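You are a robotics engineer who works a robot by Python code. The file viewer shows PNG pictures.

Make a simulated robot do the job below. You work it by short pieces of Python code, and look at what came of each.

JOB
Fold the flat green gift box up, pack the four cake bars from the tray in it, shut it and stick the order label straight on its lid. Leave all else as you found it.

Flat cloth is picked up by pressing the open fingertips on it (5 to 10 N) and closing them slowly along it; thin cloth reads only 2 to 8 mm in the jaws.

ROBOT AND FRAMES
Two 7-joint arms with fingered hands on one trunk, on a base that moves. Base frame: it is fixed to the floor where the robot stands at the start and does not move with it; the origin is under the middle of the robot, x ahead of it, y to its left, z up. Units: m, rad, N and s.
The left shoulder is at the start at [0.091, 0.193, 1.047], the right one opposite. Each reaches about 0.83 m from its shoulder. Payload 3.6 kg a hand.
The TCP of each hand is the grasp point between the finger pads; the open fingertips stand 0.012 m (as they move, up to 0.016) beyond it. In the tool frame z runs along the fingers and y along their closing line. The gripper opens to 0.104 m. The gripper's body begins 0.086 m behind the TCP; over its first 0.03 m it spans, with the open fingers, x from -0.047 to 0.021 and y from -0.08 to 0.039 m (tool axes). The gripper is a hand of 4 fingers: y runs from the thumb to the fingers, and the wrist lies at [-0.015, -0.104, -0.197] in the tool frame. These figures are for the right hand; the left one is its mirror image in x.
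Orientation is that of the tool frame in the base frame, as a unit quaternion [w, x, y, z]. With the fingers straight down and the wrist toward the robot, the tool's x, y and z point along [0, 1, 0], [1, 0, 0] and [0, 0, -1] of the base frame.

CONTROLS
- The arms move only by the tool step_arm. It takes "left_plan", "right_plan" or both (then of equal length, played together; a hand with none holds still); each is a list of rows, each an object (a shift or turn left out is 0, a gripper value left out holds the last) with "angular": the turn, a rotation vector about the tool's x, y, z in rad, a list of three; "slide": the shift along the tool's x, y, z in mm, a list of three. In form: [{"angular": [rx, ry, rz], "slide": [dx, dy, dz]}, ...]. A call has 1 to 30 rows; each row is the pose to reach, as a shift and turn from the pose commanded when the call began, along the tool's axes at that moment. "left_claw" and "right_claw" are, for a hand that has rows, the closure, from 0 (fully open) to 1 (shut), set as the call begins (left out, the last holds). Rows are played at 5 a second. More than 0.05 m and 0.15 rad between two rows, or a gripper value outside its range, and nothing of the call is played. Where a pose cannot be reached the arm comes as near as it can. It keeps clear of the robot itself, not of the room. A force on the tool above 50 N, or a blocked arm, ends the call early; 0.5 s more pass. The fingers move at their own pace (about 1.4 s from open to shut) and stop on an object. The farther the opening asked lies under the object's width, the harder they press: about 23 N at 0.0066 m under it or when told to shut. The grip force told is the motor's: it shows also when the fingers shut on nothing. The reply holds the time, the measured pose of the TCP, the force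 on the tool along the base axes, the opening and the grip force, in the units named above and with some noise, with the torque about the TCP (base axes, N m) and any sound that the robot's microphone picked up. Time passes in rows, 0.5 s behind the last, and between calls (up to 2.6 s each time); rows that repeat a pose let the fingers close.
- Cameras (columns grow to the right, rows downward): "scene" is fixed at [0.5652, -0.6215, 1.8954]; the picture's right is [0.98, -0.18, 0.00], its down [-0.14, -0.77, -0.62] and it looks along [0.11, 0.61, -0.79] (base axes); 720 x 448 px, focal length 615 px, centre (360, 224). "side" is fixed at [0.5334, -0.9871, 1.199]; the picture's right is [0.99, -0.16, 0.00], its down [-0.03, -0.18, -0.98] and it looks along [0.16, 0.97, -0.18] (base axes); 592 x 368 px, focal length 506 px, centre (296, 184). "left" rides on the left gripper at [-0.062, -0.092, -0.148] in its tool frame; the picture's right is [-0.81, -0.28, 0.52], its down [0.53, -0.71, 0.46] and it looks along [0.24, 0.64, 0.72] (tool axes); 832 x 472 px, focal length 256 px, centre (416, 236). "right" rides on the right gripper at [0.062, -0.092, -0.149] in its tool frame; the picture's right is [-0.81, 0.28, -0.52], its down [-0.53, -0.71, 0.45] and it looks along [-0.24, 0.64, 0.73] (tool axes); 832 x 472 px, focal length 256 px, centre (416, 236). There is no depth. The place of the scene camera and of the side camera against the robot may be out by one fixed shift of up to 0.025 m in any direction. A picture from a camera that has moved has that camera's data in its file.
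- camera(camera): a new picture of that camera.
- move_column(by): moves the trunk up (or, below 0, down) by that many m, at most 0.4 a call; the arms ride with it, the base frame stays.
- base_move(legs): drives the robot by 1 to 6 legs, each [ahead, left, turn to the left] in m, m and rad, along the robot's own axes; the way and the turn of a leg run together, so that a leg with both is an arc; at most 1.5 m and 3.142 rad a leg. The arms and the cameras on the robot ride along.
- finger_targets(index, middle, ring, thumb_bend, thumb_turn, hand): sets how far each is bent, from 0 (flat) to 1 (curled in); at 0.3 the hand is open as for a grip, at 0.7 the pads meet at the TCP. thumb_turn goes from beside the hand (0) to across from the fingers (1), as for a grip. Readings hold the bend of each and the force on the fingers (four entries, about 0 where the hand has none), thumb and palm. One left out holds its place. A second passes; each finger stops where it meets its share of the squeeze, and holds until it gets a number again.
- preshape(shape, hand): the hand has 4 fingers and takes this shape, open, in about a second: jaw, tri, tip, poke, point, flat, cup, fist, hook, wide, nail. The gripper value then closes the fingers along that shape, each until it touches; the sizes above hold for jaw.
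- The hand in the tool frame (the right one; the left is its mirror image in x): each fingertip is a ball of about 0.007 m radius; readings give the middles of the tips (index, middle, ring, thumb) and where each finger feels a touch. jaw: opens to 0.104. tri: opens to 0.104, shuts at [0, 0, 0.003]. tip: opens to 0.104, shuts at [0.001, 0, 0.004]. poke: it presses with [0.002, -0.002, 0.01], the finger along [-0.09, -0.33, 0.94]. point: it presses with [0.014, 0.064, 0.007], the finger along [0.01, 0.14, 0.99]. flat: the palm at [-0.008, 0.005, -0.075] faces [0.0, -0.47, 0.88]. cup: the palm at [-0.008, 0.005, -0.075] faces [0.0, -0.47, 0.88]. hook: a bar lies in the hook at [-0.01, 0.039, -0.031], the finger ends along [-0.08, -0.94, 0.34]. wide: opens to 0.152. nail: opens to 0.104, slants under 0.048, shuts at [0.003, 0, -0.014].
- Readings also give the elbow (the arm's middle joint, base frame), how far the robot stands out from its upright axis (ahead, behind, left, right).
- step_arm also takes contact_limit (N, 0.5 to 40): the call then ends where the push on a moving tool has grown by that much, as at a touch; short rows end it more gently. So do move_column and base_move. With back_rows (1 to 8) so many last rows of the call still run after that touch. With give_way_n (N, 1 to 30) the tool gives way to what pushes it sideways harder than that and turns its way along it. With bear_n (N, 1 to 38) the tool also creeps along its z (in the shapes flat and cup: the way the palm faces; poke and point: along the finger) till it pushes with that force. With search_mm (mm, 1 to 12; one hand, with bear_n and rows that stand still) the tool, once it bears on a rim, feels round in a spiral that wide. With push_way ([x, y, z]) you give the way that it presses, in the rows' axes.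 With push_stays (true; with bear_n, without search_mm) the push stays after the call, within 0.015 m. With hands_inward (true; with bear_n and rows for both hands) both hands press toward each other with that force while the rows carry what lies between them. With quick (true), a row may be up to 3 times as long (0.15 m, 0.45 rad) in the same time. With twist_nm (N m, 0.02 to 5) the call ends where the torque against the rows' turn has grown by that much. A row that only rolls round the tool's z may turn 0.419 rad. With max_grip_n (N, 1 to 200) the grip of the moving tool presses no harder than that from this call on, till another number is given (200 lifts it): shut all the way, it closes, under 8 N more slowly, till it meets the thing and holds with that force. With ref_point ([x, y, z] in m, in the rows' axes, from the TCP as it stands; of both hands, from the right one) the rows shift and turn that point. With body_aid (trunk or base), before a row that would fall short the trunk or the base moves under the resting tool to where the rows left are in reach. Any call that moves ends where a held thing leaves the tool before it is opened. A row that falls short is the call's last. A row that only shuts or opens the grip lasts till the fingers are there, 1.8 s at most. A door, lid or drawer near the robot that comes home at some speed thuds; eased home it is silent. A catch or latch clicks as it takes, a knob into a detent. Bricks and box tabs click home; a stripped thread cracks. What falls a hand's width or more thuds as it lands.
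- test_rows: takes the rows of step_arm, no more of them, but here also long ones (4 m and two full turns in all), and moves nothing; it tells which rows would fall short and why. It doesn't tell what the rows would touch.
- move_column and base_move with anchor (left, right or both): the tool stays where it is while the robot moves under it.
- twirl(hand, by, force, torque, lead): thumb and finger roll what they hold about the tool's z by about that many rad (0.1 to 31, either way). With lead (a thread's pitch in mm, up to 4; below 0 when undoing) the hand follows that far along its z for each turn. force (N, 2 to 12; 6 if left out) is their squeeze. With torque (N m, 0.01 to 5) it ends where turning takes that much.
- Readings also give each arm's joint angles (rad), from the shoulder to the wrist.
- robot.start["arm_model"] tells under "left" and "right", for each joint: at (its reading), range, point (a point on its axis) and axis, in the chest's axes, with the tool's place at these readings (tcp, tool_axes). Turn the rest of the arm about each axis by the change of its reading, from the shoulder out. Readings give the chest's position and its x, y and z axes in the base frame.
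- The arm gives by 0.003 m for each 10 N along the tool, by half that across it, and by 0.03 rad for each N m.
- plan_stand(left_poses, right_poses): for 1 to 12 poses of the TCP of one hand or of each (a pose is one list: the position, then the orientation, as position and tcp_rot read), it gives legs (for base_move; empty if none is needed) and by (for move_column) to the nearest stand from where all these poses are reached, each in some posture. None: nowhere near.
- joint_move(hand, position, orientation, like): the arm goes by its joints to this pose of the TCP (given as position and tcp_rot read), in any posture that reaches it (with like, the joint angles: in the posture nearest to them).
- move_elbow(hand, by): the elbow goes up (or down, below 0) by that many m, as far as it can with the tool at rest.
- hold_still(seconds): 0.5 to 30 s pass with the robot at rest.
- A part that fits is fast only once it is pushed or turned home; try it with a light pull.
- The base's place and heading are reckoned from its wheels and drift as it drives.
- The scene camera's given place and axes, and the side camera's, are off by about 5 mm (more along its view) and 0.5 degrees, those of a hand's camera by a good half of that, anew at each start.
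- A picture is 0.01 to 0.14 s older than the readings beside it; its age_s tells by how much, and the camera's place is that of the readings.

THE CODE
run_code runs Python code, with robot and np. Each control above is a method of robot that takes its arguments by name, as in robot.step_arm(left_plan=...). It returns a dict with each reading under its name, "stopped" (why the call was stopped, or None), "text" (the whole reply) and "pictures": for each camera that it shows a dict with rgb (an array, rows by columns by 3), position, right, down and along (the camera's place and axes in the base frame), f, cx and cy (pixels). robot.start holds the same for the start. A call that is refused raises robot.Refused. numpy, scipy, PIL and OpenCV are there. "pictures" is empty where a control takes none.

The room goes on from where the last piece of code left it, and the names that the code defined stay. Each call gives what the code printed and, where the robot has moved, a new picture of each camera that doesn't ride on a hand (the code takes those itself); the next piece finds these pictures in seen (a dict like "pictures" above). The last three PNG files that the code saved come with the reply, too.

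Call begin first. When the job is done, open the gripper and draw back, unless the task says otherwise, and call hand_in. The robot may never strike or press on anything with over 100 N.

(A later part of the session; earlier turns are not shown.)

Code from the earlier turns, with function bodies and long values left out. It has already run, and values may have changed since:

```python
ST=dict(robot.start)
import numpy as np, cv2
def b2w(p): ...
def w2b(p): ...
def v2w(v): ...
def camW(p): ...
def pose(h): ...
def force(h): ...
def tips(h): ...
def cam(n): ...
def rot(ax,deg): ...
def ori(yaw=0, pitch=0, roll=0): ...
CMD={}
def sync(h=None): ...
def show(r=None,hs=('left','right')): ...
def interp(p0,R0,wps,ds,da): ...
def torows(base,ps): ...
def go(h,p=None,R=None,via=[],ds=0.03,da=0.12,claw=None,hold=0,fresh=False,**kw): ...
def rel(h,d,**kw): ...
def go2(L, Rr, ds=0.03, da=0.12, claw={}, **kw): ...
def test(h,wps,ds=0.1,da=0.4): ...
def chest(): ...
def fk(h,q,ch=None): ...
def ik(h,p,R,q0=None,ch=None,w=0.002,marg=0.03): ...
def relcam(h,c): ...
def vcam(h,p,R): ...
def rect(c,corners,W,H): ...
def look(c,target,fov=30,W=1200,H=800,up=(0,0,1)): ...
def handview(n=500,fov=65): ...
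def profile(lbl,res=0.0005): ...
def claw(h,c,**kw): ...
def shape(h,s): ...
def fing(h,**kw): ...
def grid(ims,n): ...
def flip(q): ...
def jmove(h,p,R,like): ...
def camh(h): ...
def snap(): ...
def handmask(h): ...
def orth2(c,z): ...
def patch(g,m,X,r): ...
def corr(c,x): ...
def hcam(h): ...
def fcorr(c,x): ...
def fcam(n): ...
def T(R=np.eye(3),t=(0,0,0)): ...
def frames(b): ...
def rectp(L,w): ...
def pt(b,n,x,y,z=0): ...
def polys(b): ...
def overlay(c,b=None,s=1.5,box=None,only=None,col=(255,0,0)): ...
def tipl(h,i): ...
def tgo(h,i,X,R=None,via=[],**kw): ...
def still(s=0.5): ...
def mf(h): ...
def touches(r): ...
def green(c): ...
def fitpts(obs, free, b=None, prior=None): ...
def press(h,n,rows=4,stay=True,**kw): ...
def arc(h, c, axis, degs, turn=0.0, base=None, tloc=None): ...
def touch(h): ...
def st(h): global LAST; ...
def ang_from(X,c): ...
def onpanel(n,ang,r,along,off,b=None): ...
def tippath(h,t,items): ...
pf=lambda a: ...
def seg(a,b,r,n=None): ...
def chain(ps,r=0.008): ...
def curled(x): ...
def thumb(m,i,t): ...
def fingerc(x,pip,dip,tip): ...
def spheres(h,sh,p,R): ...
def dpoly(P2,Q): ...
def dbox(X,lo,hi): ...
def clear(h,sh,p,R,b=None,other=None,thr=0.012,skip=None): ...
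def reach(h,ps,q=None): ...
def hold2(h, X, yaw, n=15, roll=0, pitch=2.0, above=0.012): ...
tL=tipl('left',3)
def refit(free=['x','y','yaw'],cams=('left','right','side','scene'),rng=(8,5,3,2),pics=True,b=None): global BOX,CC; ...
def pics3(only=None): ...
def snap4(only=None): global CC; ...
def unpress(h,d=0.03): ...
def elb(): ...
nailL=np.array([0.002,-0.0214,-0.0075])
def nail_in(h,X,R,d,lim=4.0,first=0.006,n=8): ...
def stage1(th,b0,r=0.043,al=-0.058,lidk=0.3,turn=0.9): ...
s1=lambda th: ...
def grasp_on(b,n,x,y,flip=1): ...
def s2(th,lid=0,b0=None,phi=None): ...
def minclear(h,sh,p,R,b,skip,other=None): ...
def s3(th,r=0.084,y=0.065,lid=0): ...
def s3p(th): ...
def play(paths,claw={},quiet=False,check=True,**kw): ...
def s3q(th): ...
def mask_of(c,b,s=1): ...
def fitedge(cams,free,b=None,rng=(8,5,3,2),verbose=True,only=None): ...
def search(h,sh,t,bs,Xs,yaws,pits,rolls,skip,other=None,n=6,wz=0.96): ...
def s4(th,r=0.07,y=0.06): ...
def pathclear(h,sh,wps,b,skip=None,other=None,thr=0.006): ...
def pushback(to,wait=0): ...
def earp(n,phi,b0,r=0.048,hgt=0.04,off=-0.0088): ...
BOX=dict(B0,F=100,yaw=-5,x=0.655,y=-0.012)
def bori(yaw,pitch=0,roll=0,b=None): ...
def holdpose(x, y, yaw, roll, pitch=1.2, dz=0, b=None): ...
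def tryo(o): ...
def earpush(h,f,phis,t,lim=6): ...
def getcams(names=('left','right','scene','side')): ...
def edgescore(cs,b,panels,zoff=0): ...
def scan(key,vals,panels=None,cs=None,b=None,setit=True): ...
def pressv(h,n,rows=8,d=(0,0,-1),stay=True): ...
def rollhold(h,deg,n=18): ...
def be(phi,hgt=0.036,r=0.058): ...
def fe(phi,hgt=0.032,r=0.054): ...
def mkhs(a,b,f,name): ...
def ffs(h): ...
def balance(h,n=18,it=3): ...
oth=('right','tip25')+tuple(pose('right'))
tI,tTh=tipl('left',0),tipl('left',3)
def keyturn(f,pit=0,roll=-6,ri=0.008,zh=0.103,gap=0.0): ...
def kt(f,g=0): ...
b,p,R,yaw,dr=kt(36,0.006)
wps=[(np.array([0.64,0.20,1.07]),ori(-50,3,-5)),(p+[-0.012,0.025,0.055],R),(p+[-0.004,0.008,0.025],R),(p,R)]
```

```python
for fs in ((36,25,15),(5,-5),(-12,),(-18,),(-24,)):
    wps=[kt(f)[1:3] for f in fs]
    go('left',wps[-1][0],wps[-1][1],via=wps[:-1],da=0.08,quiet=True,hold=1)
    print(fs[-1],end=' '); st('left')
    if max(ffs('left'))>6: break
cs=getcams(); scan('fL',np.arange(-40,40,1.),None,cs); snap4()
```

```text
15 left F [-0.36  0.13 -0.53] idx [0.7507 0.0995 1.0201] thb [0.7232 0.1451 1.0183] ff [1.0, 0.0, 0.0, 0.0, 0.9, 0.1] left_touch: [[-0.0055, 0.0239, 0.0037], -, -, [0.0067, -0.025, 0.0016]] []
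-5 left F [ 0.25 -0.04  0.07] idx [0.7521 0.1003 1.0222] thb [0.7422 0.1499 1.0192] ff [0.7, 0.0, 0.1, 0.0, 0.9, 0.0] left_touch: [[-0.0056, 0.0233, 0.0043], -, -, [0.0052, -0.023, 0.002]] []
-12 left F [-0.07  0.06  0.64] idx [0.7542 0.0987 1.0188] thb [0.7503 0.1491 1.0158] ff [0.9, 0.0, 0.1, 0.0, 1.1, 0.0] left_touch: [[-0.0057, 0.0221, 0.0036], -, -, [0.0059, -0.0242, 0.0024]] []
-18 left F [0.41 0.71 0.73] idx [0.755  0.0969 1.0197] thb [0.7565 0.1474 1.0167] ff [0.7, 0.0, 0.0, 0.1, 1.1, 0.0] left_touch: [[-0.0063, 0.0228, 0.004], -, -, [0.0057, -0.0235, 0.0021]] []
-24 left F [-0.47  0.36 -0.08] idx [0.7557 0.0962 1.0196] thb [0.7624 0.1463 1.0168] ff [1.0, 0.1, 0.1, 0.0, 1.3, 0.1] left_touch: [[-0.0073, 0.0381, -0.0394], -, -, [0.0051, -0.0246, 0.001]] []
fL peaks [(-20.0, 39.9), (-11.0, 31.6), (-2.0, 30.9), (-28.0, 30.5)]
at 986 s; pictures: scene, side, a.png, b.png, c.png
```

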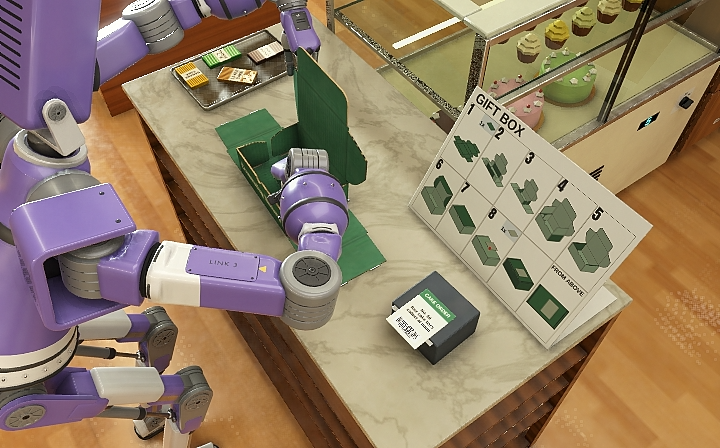

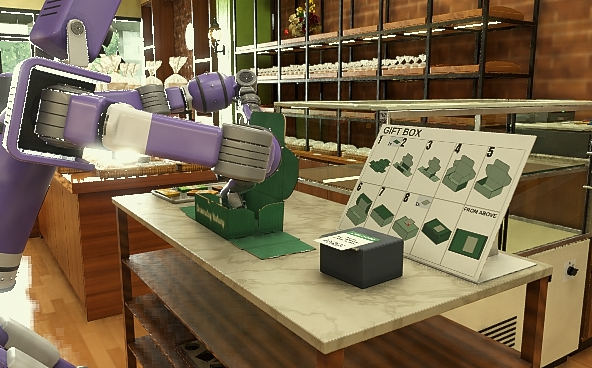

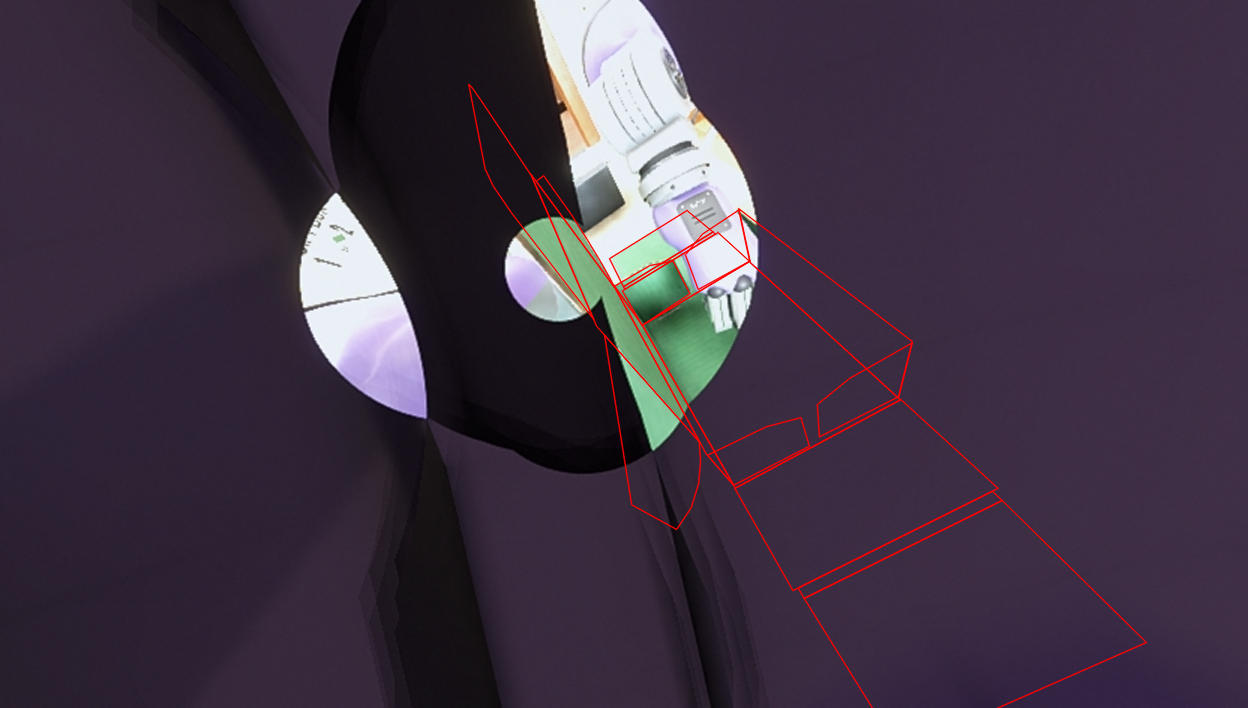

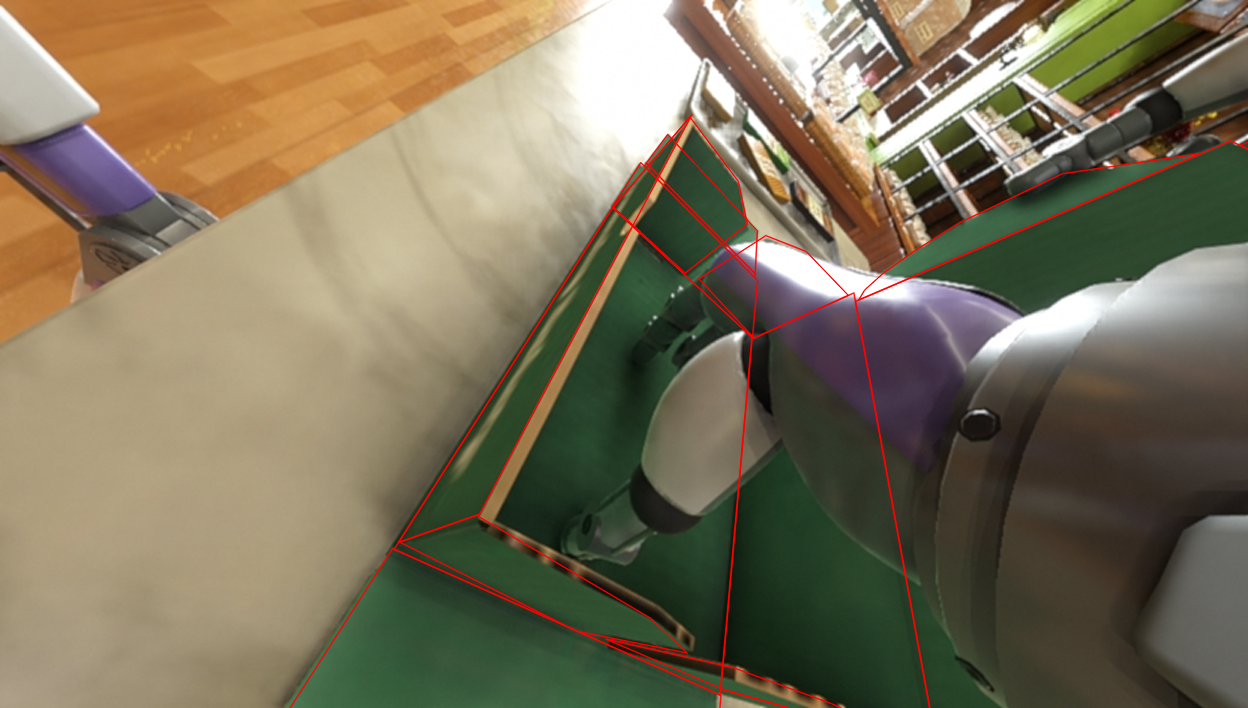

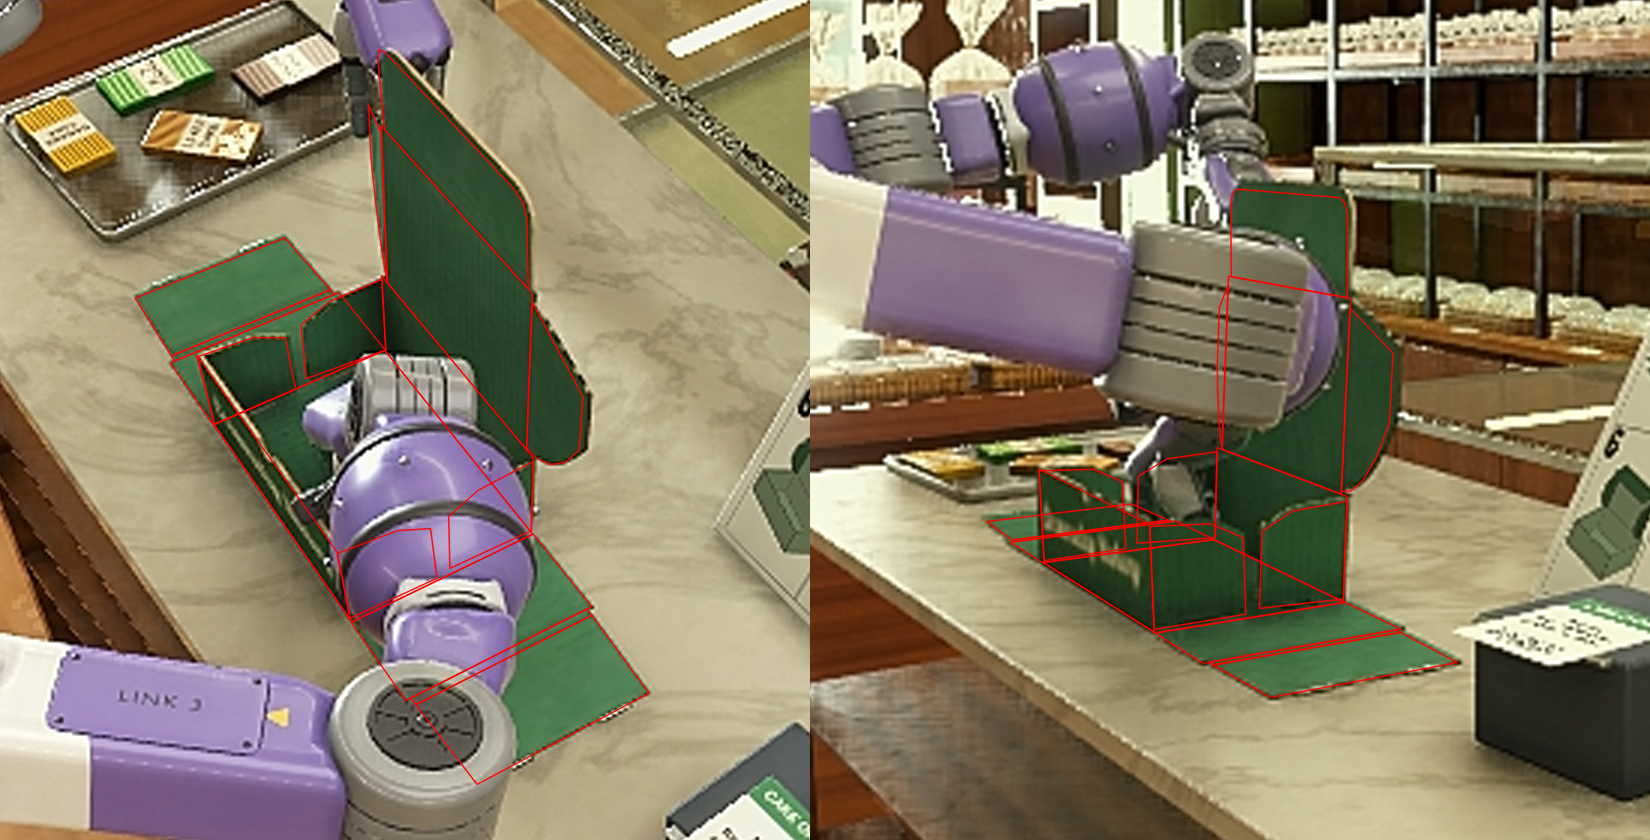

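```python
still(3)
wps=[kt(f)[1:3] for f in (-10,0)]+[kt(3,0.005)[1:3]]
p,R=wps[-1]
wps+=[(p+[0,0.01,0.03],R),(p+[-0.01,0.05,0.055],R),(np.array([0.65,0.25,1.03]),ori(-80,0))]
go('left',wps[-1][0],wps[-1][1],via=wps[:-1],ds=0.02,quiet=True); st('left')
cs=getcams(); scan('fL',np.arange(-30,40,1.),None,cs); refit(['x','y','yaw','B','lid'])
```

```text
left F [ 0.13 -0.08 -0.29] idx [0.656  0.224  1.0238] thb [0.6464 0.2755 1.0248] ff [0.0, 0.0, 0.0, 0.0, 0.2, 0.0] None []
fL peaks [(-2.0, 43.8), (22.0, 34.9), (20.0, 34.4), (30.0, 30.0)]
{'x': 0.653, 'y': -0.0073, 'yaw': -3.2, 'B': 86.7, 'lid': 0.4} n [201, 96, 303, 276] med 0.4
at 994 s; pictures: scene, side, a.png, b.png, c.png
```

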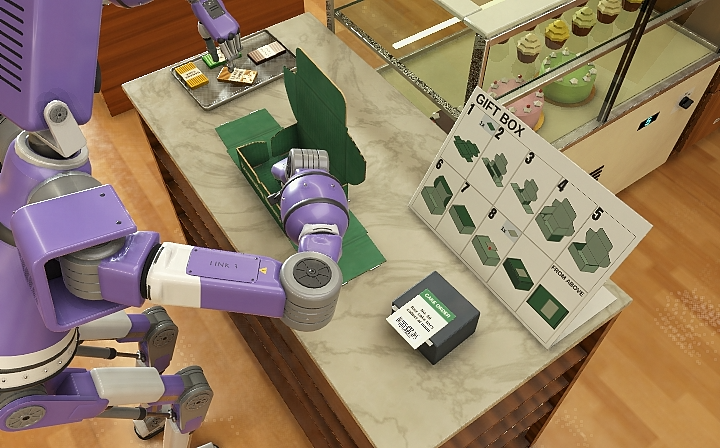

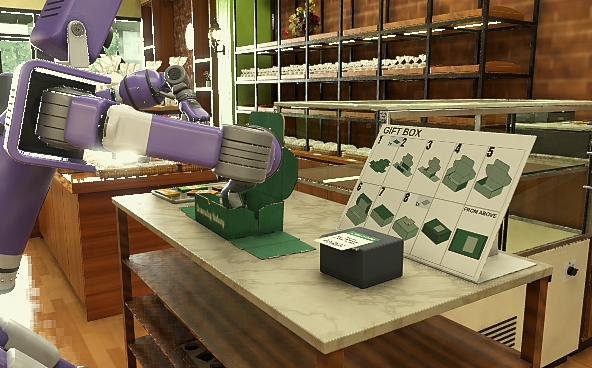

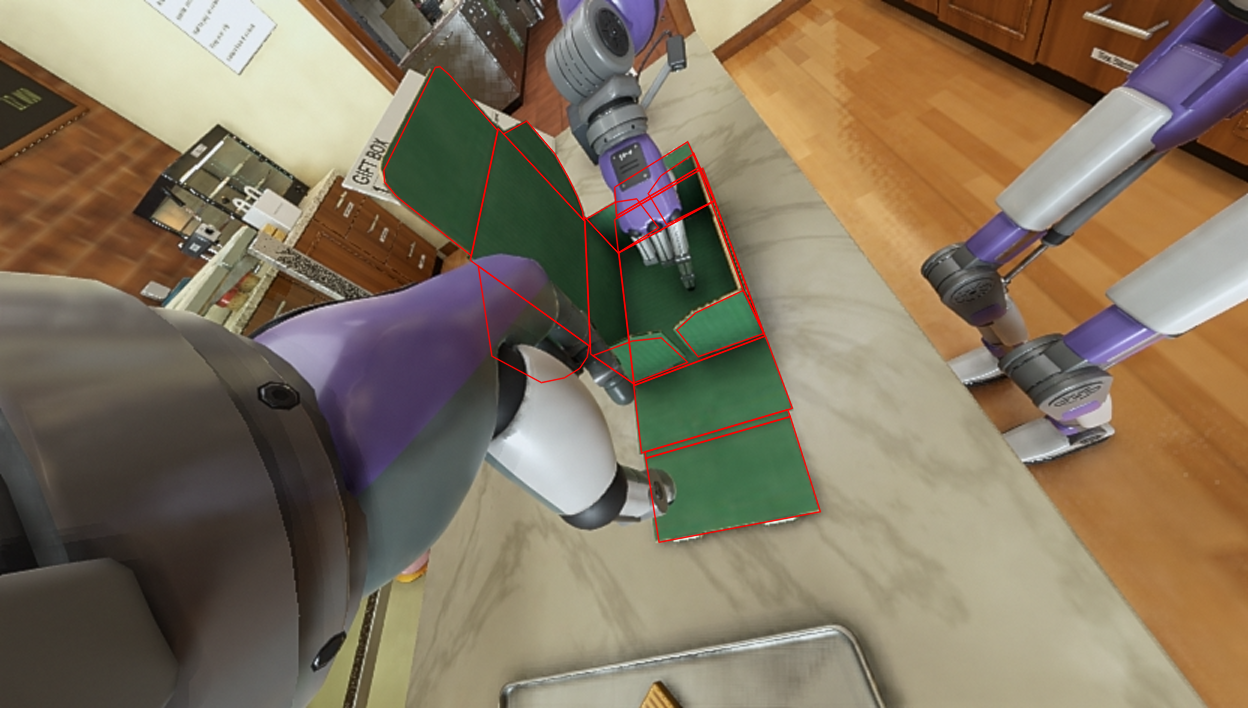

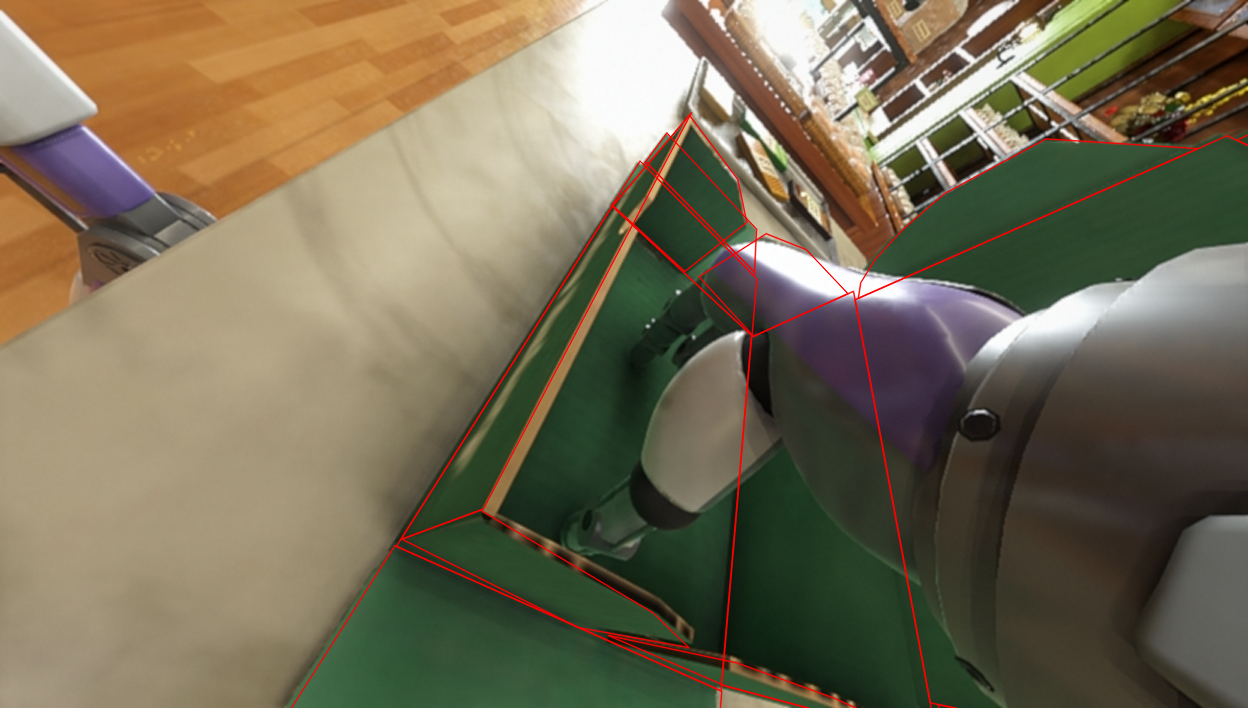

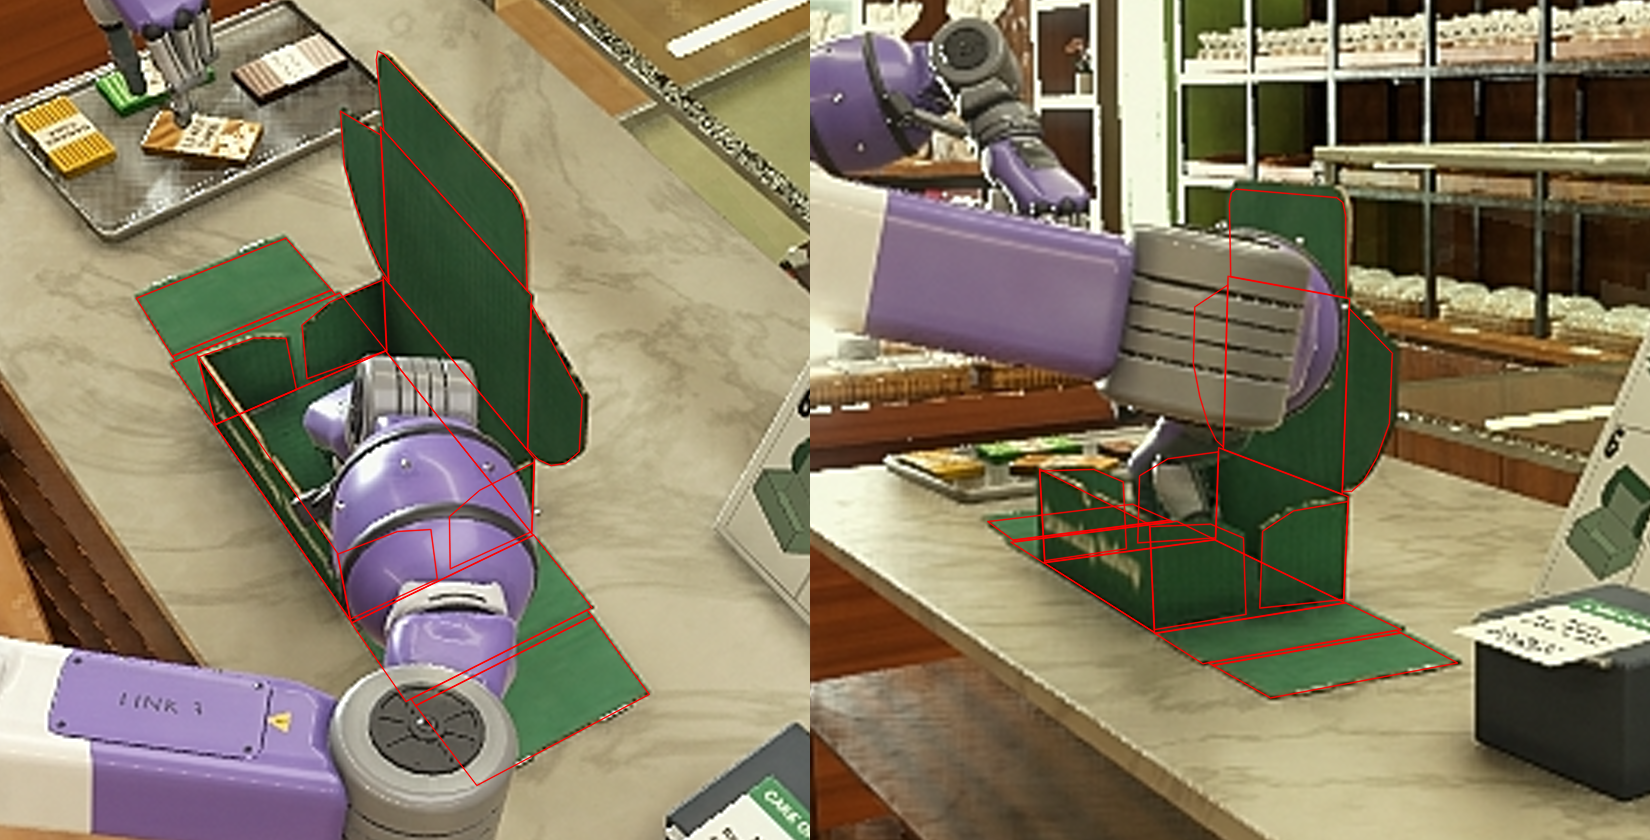

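```python
shape('left','nail'); claw('left',0.65); fing('left',index=0.93)
print(tipl('left',3),tL)
YT=0.111+0.078+0.0065+0.076
E=pt(BOX,'bot',-0.012,YT); R=bori(-90,-3)
d=R[:,1].copy(); d[2]=0; d/=np.linalg.norm(d)
X=E-0.018*d; X[2]=0.848
print(E,X,clear('left','nailT',X-R@tL,R,BOX,thr=0.03))
tgo('left',3,X+[0,0,0.05],R,quiet=True)
nail_in('left',X,R,d,lim=5)
st('left'); st('right')
snap4()
```

```text
[-0.0016 -0.0262 -0.015 ] [-0.001  -0.0264 -0.0148]
[0.656  0.2645 0.841 ] [0.657  0.2825 0.848 ] {'iL': (8, [-6, 27, -29]), 'table': (1, [-1, -25, -15]), 'tray': (14, [0, -50, -22])}
left F [-0.31  0.45  0.89] idx [0.6523 0.2688 0.8772] thb [0.6562 0.2824 0.8476] ff [0.0, 0.0, 0.0, 0.1, 0.7, 0.0] left_touch: [-, -, -, [0.0019, -0.0206, -0.0073]] []
left F [0.78 0.53 1.46] idx [0.6522 0.2629 0.8778] thb [0.6562 0.2765 0.8482] ff [0.0, 0.1, 0.0, 0.0, 1.8, 0.0] left_touch: [-, -, -, [0.0006, -0.0222, -0.0075]] []
left F [0.08 0.37 1.37] idx [0.6509 0.2611 0.8786] thb [0.6549 0.2747 0.849 ] ff [0.0, 0.0, 0.0, 0.0, 1.8, 0.0] left_touch: [-, -, -, [0.0013, -0.0209, -0.0066]] []
left F [0.13 0.38 1.66] idx [0.6525 0.2592 0.8774] thb [0.6564 0.2727 0.8478] ff [0.1, 0.0, 0.0, 0.0, 1.7, 0.0] left_touch: [-, -, -, [0.0011, -0.0213, -0.0081]] []
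left F [0.02 1.93 2.5 ] idx [0.6523 0.2578 0.8774] thb [0.6563 0.2714 0.8478] ff [0.0, 0.0, 0.0, 0.0, 3.6, 0.0] left_touch: [-, -, -, [-0.0001, -0.0214, -0.0088]] []
left F [-0.24  4.06  2.71] idx [0.6521 0.2562 0.8779] thb [0.6558 0.2708 0.8481] ff [0.1, 0.0, 0.0, 0.0, 6.5, 0.0] left_touch: [-, -, -, [-0.0003, -0.021, -0.0092]] []
left F [-0.08  6.62  5.1 ] idx [0.6527 0.2561 0.877 ] thb [0.6568 0.2715 0.8461] ff [0.0, 0.0, 0.0, 0.0, 11.1, 0.0] left_touch: [-, -, -, [-0.0008, -0.0215, -0.0085]] []
left F [-0.15  6.75  4.66] idx [0.6527 0.2561 0.8771] thb [0.6568 0.2715 0.8462] ff [0.0, 0.0, 0.1, 0.0, 10.9, 0.0] left_touch: [-, -, -, [-0.0013, -0.0219, -0.0081]] []
right F [ 0.85 -2.03 17.82] idx [0.6371 0.0051 0.85  ] thb [ 0.6314 -0.0921  0.8502] ff [9.9, 0.1, 0.0, 0.1, 7.7, 0.0] right_touch: [[0.0031, 0.0531, 0.011], -, -, [0.0035, -0.0562, 0.0098]] []
at 1012 s; pictures: scene, side, a.png, b.png, c.png
```

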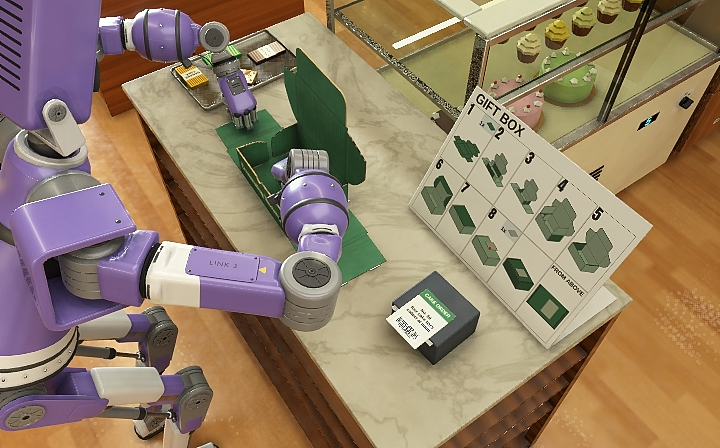

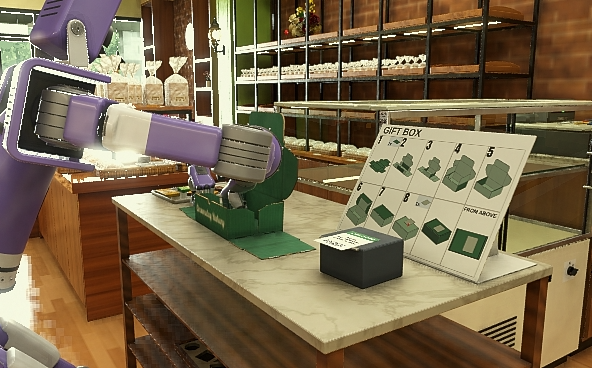

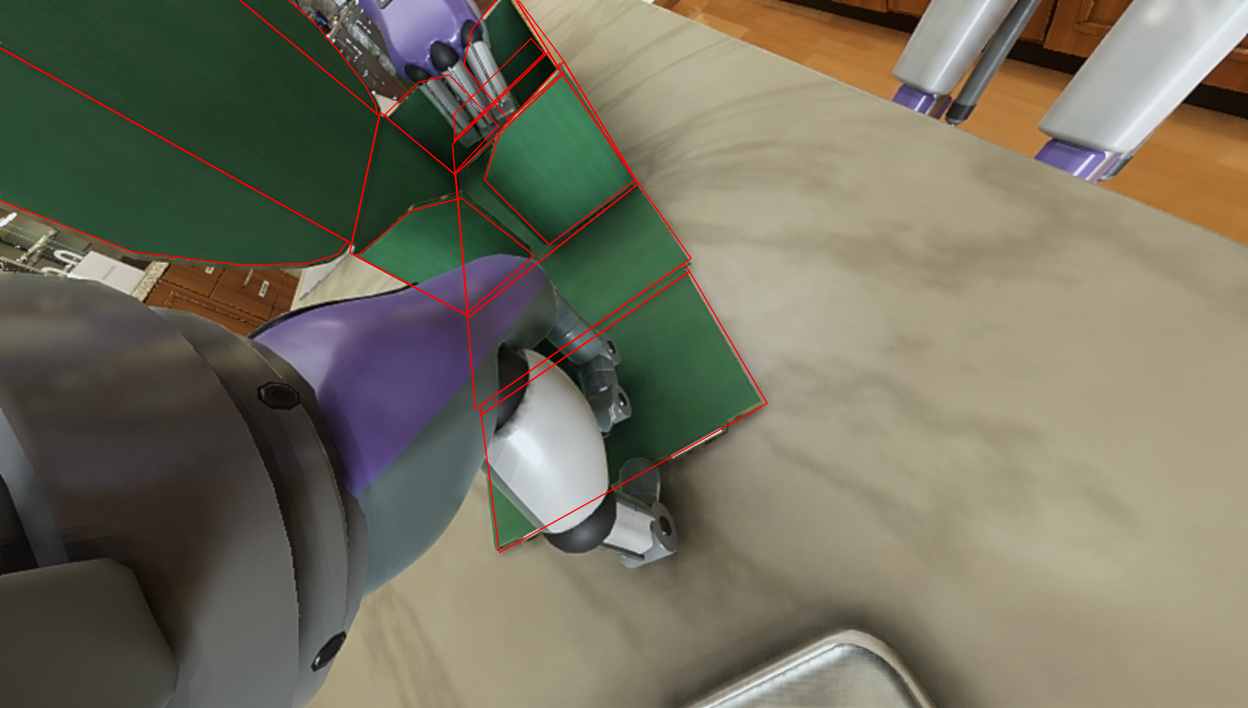

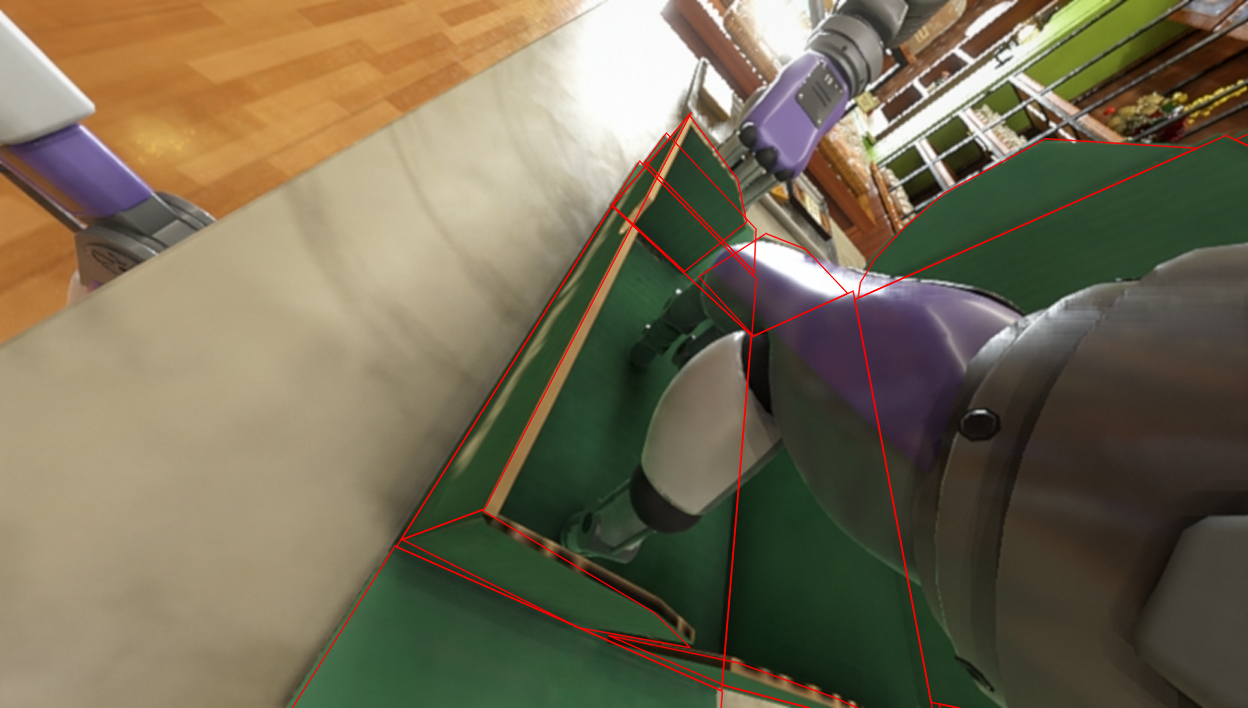

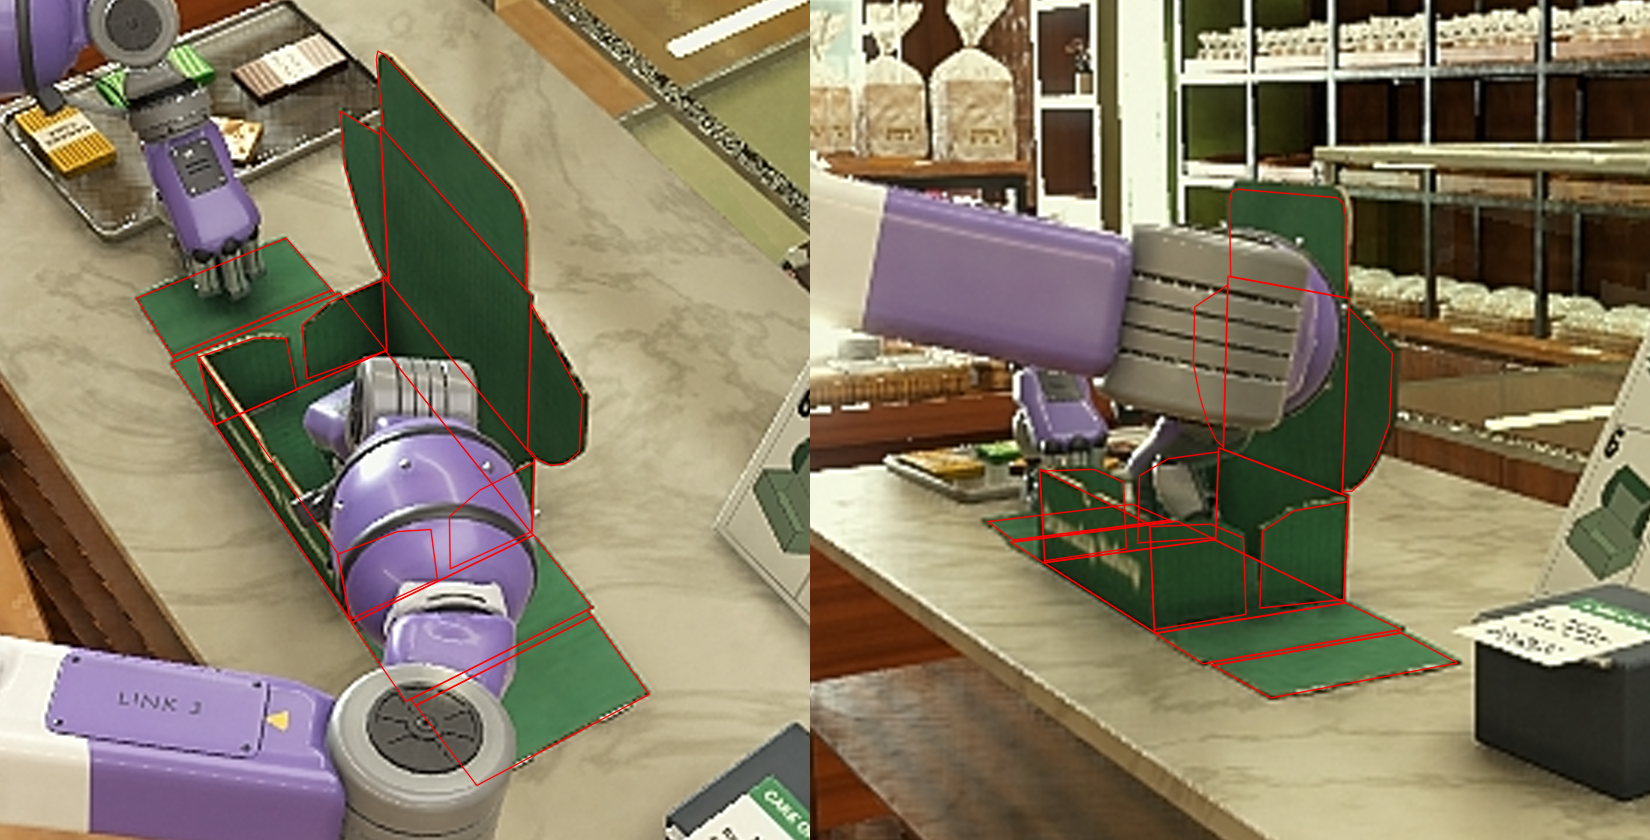

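```python
sync()
HN=pt(BOX,'bot',-0.012,0.111); ey=rot('z',BOX['yaw'])@np.array([0,1.,0]); ez=np.array([0,0,1.])
p0,R0=CMD['left']; N0=p0+R0@nailL; r0=(N0-HN)@ey; off=(N0-HN)-r0*ey; print(r0,off)
def sp(a,shr=None):
    shr=np.interp(a,(0,5,15,30,50,70,90),(0,0.001,0.0025,0.0045,0.008,0.011,0.013)) if shr is None else shr
    t=np.radians(a)
    N=HN+off+(r0-shr)*(np.cos(t)*ey+np.sin(t)*ez)
    return N-R0@nailL,R0
for As in ((1.5,3,5),(8,11,15),(20,25,30),(35,40,45)):
    wps=[sp(a) for a in As]
    go('left',wps[-1][0],R0,via=wps[:-1],ds=0.008,quiet=True)
    print(As[-1],end=' '); st('left')
    if ffs('left')[4]<0.3 or ffs('left')[4]>16: break
cs=getcams(); scan('sL',np.arange(0,70,1.),['sL'],cs); scan('iL',np.arange(-30,60,1.),['iL'],cs); snap4()
```

```text
0.16151444619968158 [ 0.004  -0.0002 -0.0013]
5 left F [0.73 5.64 0.09] idx [0.6518 0.2538 0.8904] thb [0.6559 0.269  0.8595] ff [0.1, 0.0, 0.1, 0.0, 7.4, 0.1] left_touch: [-, -, -, [-0.0034, -0.0231, -0.0086]] []
15 left F [0.06 4.57 0.82] idx [0.6515 0.2479 0.9203] thb [0.6556 0.2631 0.8894] ff [0.1, 0.0, 0.0, 0.0, 6.4, 0.1] left_touch: [-, -, -, [-0.002, -0.0221, -0.0087]] []
30 left F [0.38 2.68 0.6 ] idx [0.6503 0.2285 0.9561] thb [0.6537 0.2425 0.9261] ff [0.1, 0.0, 0.1, 0.1, 3.8, 0.0] left_touch: [-, -, -, [0.0015, -0.021, -0.0077]] []
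45 left F [0.34 1.54 0.36] idx [0.6485 0.2023 0.9864] thb [0.652  0.2163 0.9563] ff [0.0, 0.0, 0.0, 0.0, 2.3, 0.0] left_touch: [-, -, -, [0.0005, -0.0207, -0.0081]] []
sL peaks [(26.0, 58.5), (21.0, 54.6), (39.0, 49.4), (43.0, 48.3)]
iL peaks [(41.0, 70.9), (43.0, 67.4), (37.0, 63.3), (15.0, 42.7)]
at 1020 s; pictures: scene, side, a.png, b.png, c.png
```

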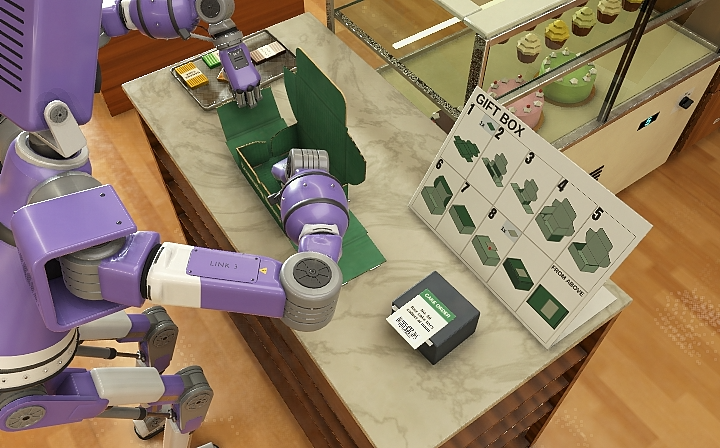

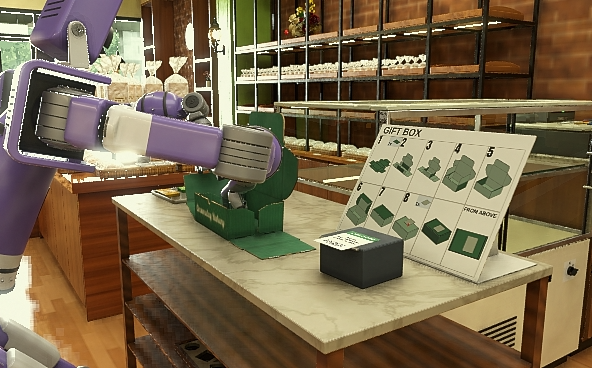

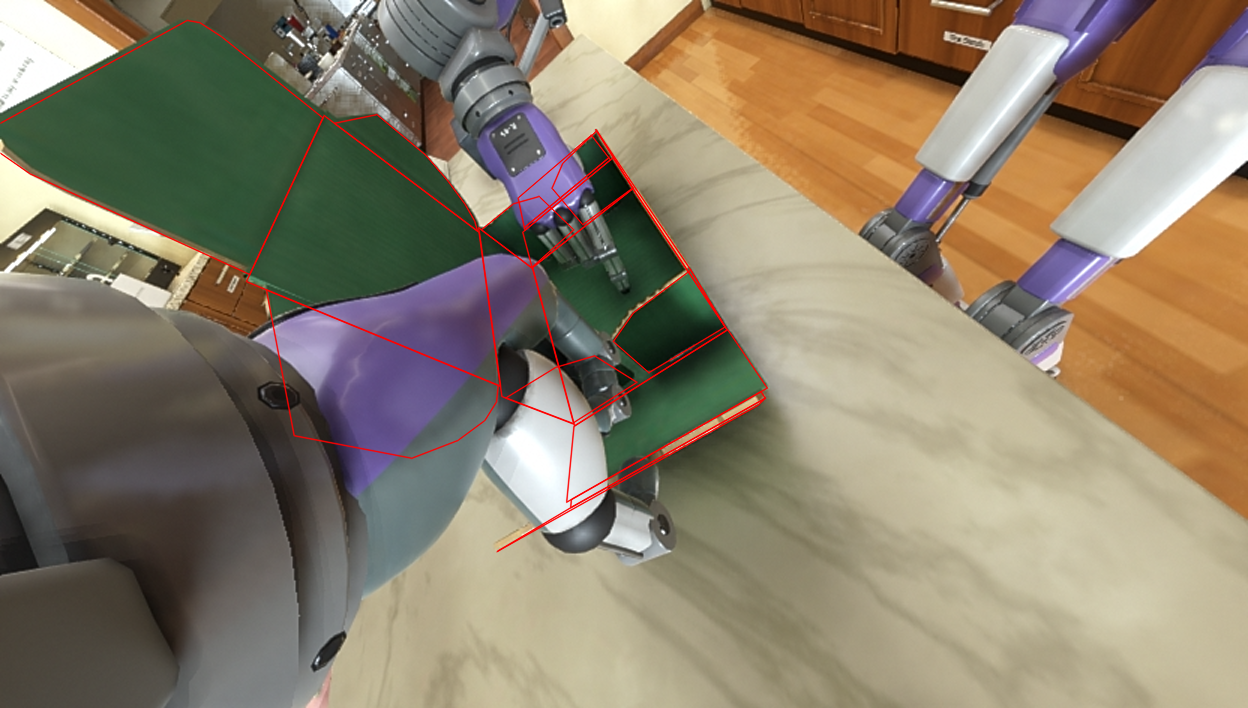

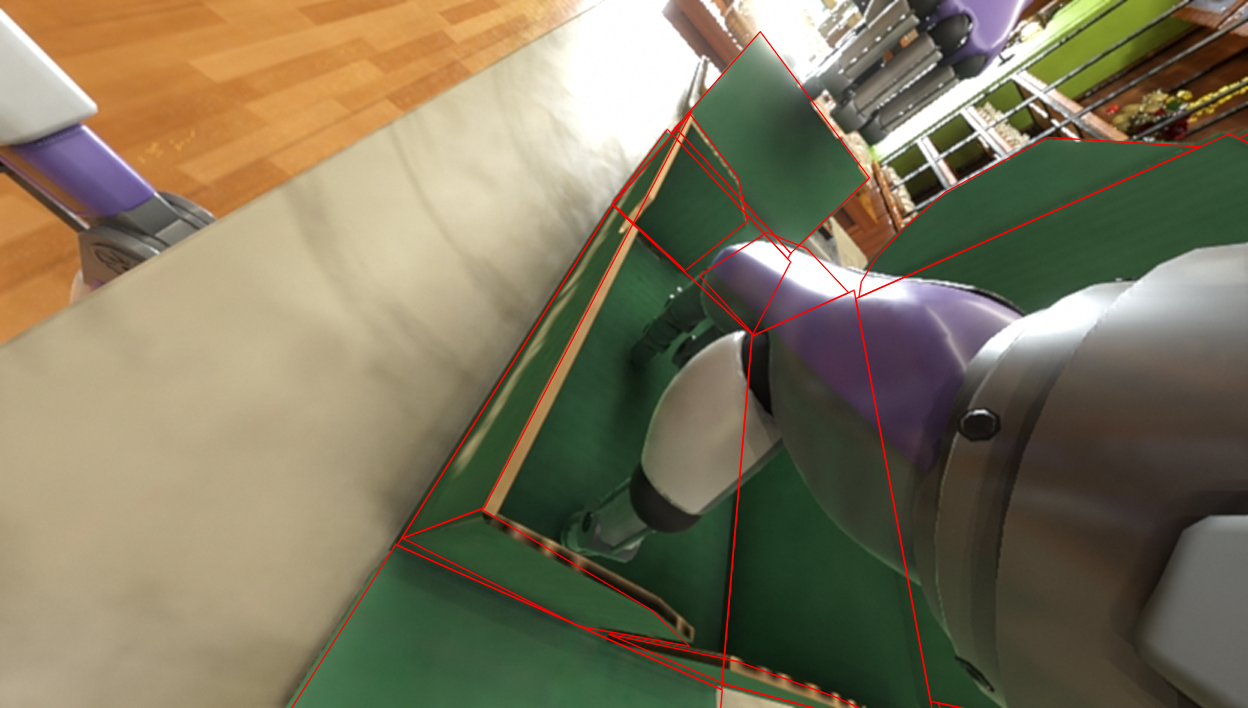

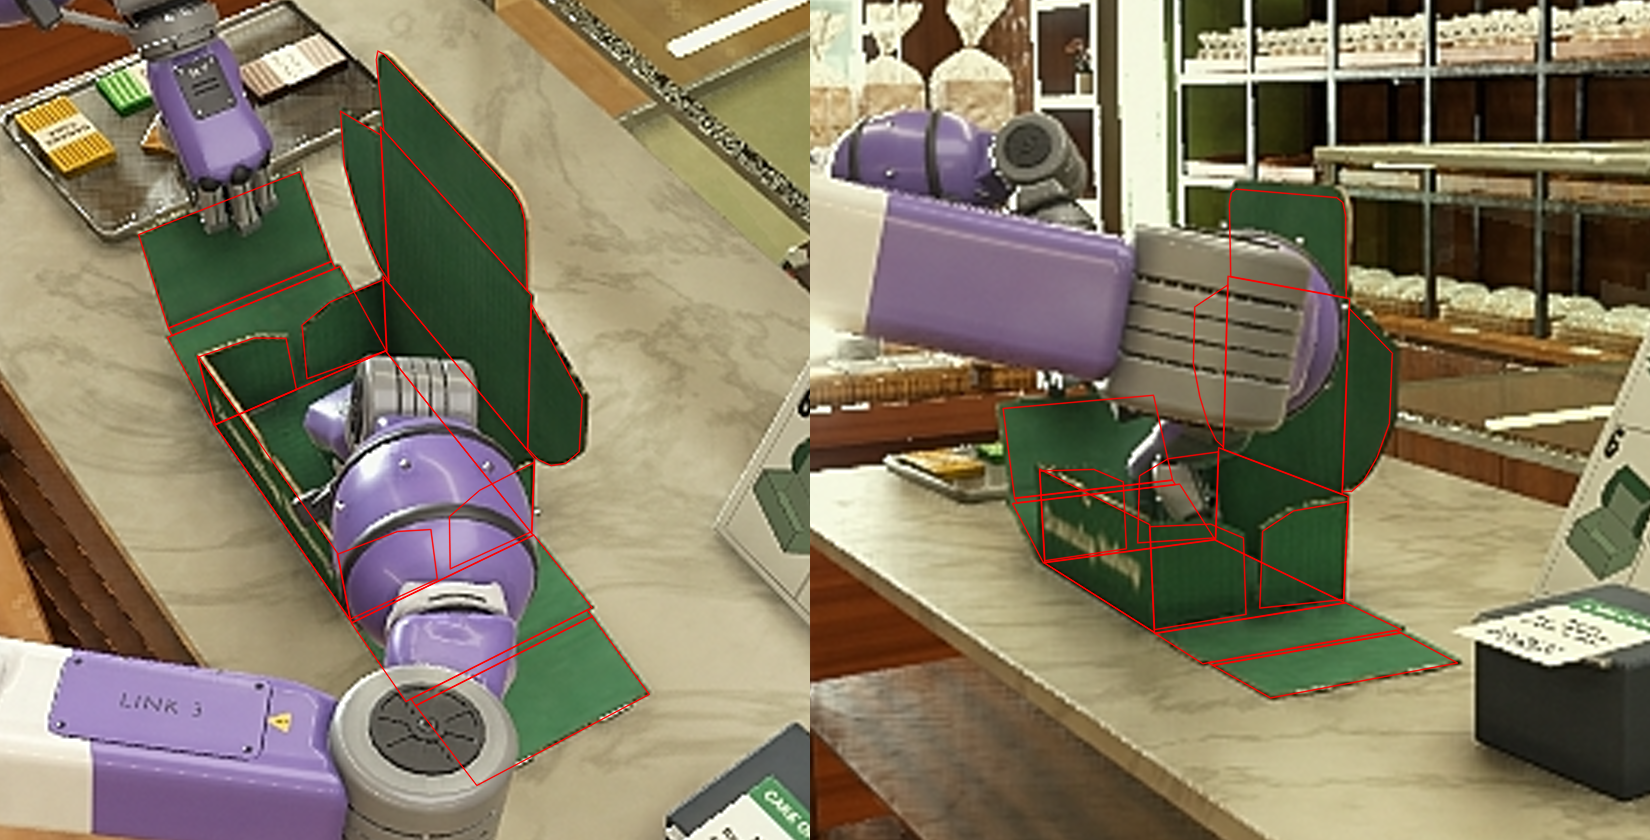

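```python
def sideb(sd,s,t,b=None):
    b=dict(b or BOX); b['s'+sd]=s; b['r'+sd]=t/2; b['i'+sd]=t/2; return b
def scanside(sd,ss,ts,cs=None):
    cs=cs or getcams(); best=[]
    for s in ss:
        for t in ts:
            best.append((round(edgescore(cs,sideb(sd,s,t),['s'+sd,'i'+sd]),1),float(s),float(t)))
    best.sort(reverse=True); print(best[:4])
    BOX.update(sideb(sd,*best[0][1:])); return cs
cs=scanside('L',np.arange(20,32,1.),np.arange(34,50,2.),cs)
Fm=frames(BOX)['iL']; print(type(Fm),np.shape(Fm))
N=pose('left')[0]+pose('left')[1]@nailL
loc=np.linalg.inv(Fm)@np.r_[N,1]; print(loc)
def sp(s,t,pit,dep=0):
    b=sideb('L',s,t); X=pt(b,'iL',loc[0]-dep,loc[1],loc[2]); R=bori(-90,pit)
    return b,X-R@nailL,R
oth=('right','tip25')+tuple(pose('right'))
for s,t,pit in ((35,42,-5),(45,42,-10),(60,41,-16),(75,40,-22),(88,40,-28),(90,60,-32)):
    b,p,R=sp(s,t,pit); print(s,t,p,clear('left','nailT',p,R,b,other=oth,thr=0.015),reach('left',[(p,R)]))
```

```text
[(np.float64(126.4), 25.0, 42.0), (np.float64(126.3), 26.0, 40.0), (np.float64(125.0), 26.0, 42.0), (np.float64(123.9), 25.0, 44.0)]
<class 'numpy.ndarray'> (4, 4)
[ 0.0774  0.0092 -0.0021  1.    ]
35 42 [0.6516 0.1704 0.9567] {'iL': (1, [-1, -25, -15])} (np.float64(0.0), array([ 1.96,  0.94, -1.31,  1.7 ,  1.94, -1.37, -0.89]))
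45 42 [0.6504 0.1483 0.9681] {'iL': (2, [-1, -25, -15])} (np.float64(0.0), array([ 2.02,  0.87, -1.34,  1.72,  1.87, -1.41, -0.77]))
60 41 [0.6484 0.113  0.9782] {'iL': (2, [-1, -25, -15])} (np.float64(0.0), array([ 2.09,  0.74, -1.38,  1.72,  1.81, -1.45, -0.63]))
75 40 [0.6464 0.076  0.9788] {'iL': (2, [-1, -25, -15])} (np.float64(0.0), array([ 2.13,  0.59, -1.43,  1.69,  1.75, -1.5 , -0.51]))
88 40 [0.6446 0.0436 0.9707] {'iL': (2, [-1, -25, -15])} (np.float64(0.0), array([ 2.15,  0.45, -1.48,  1.64,  1.7 , -1.54, -0.42]))
90 60 [0.6433 0.021  0.9474] {'iL': (2, [-1, -25, -15]), 'other': (-5, [10, 27, -29])} (np.float64(0.0), array([ 2.13,  0.34, -1.53,  1.59,  1.64, -1.54, -0.38]))
at 1020 s; pictures: none, as the robot has not moved
```

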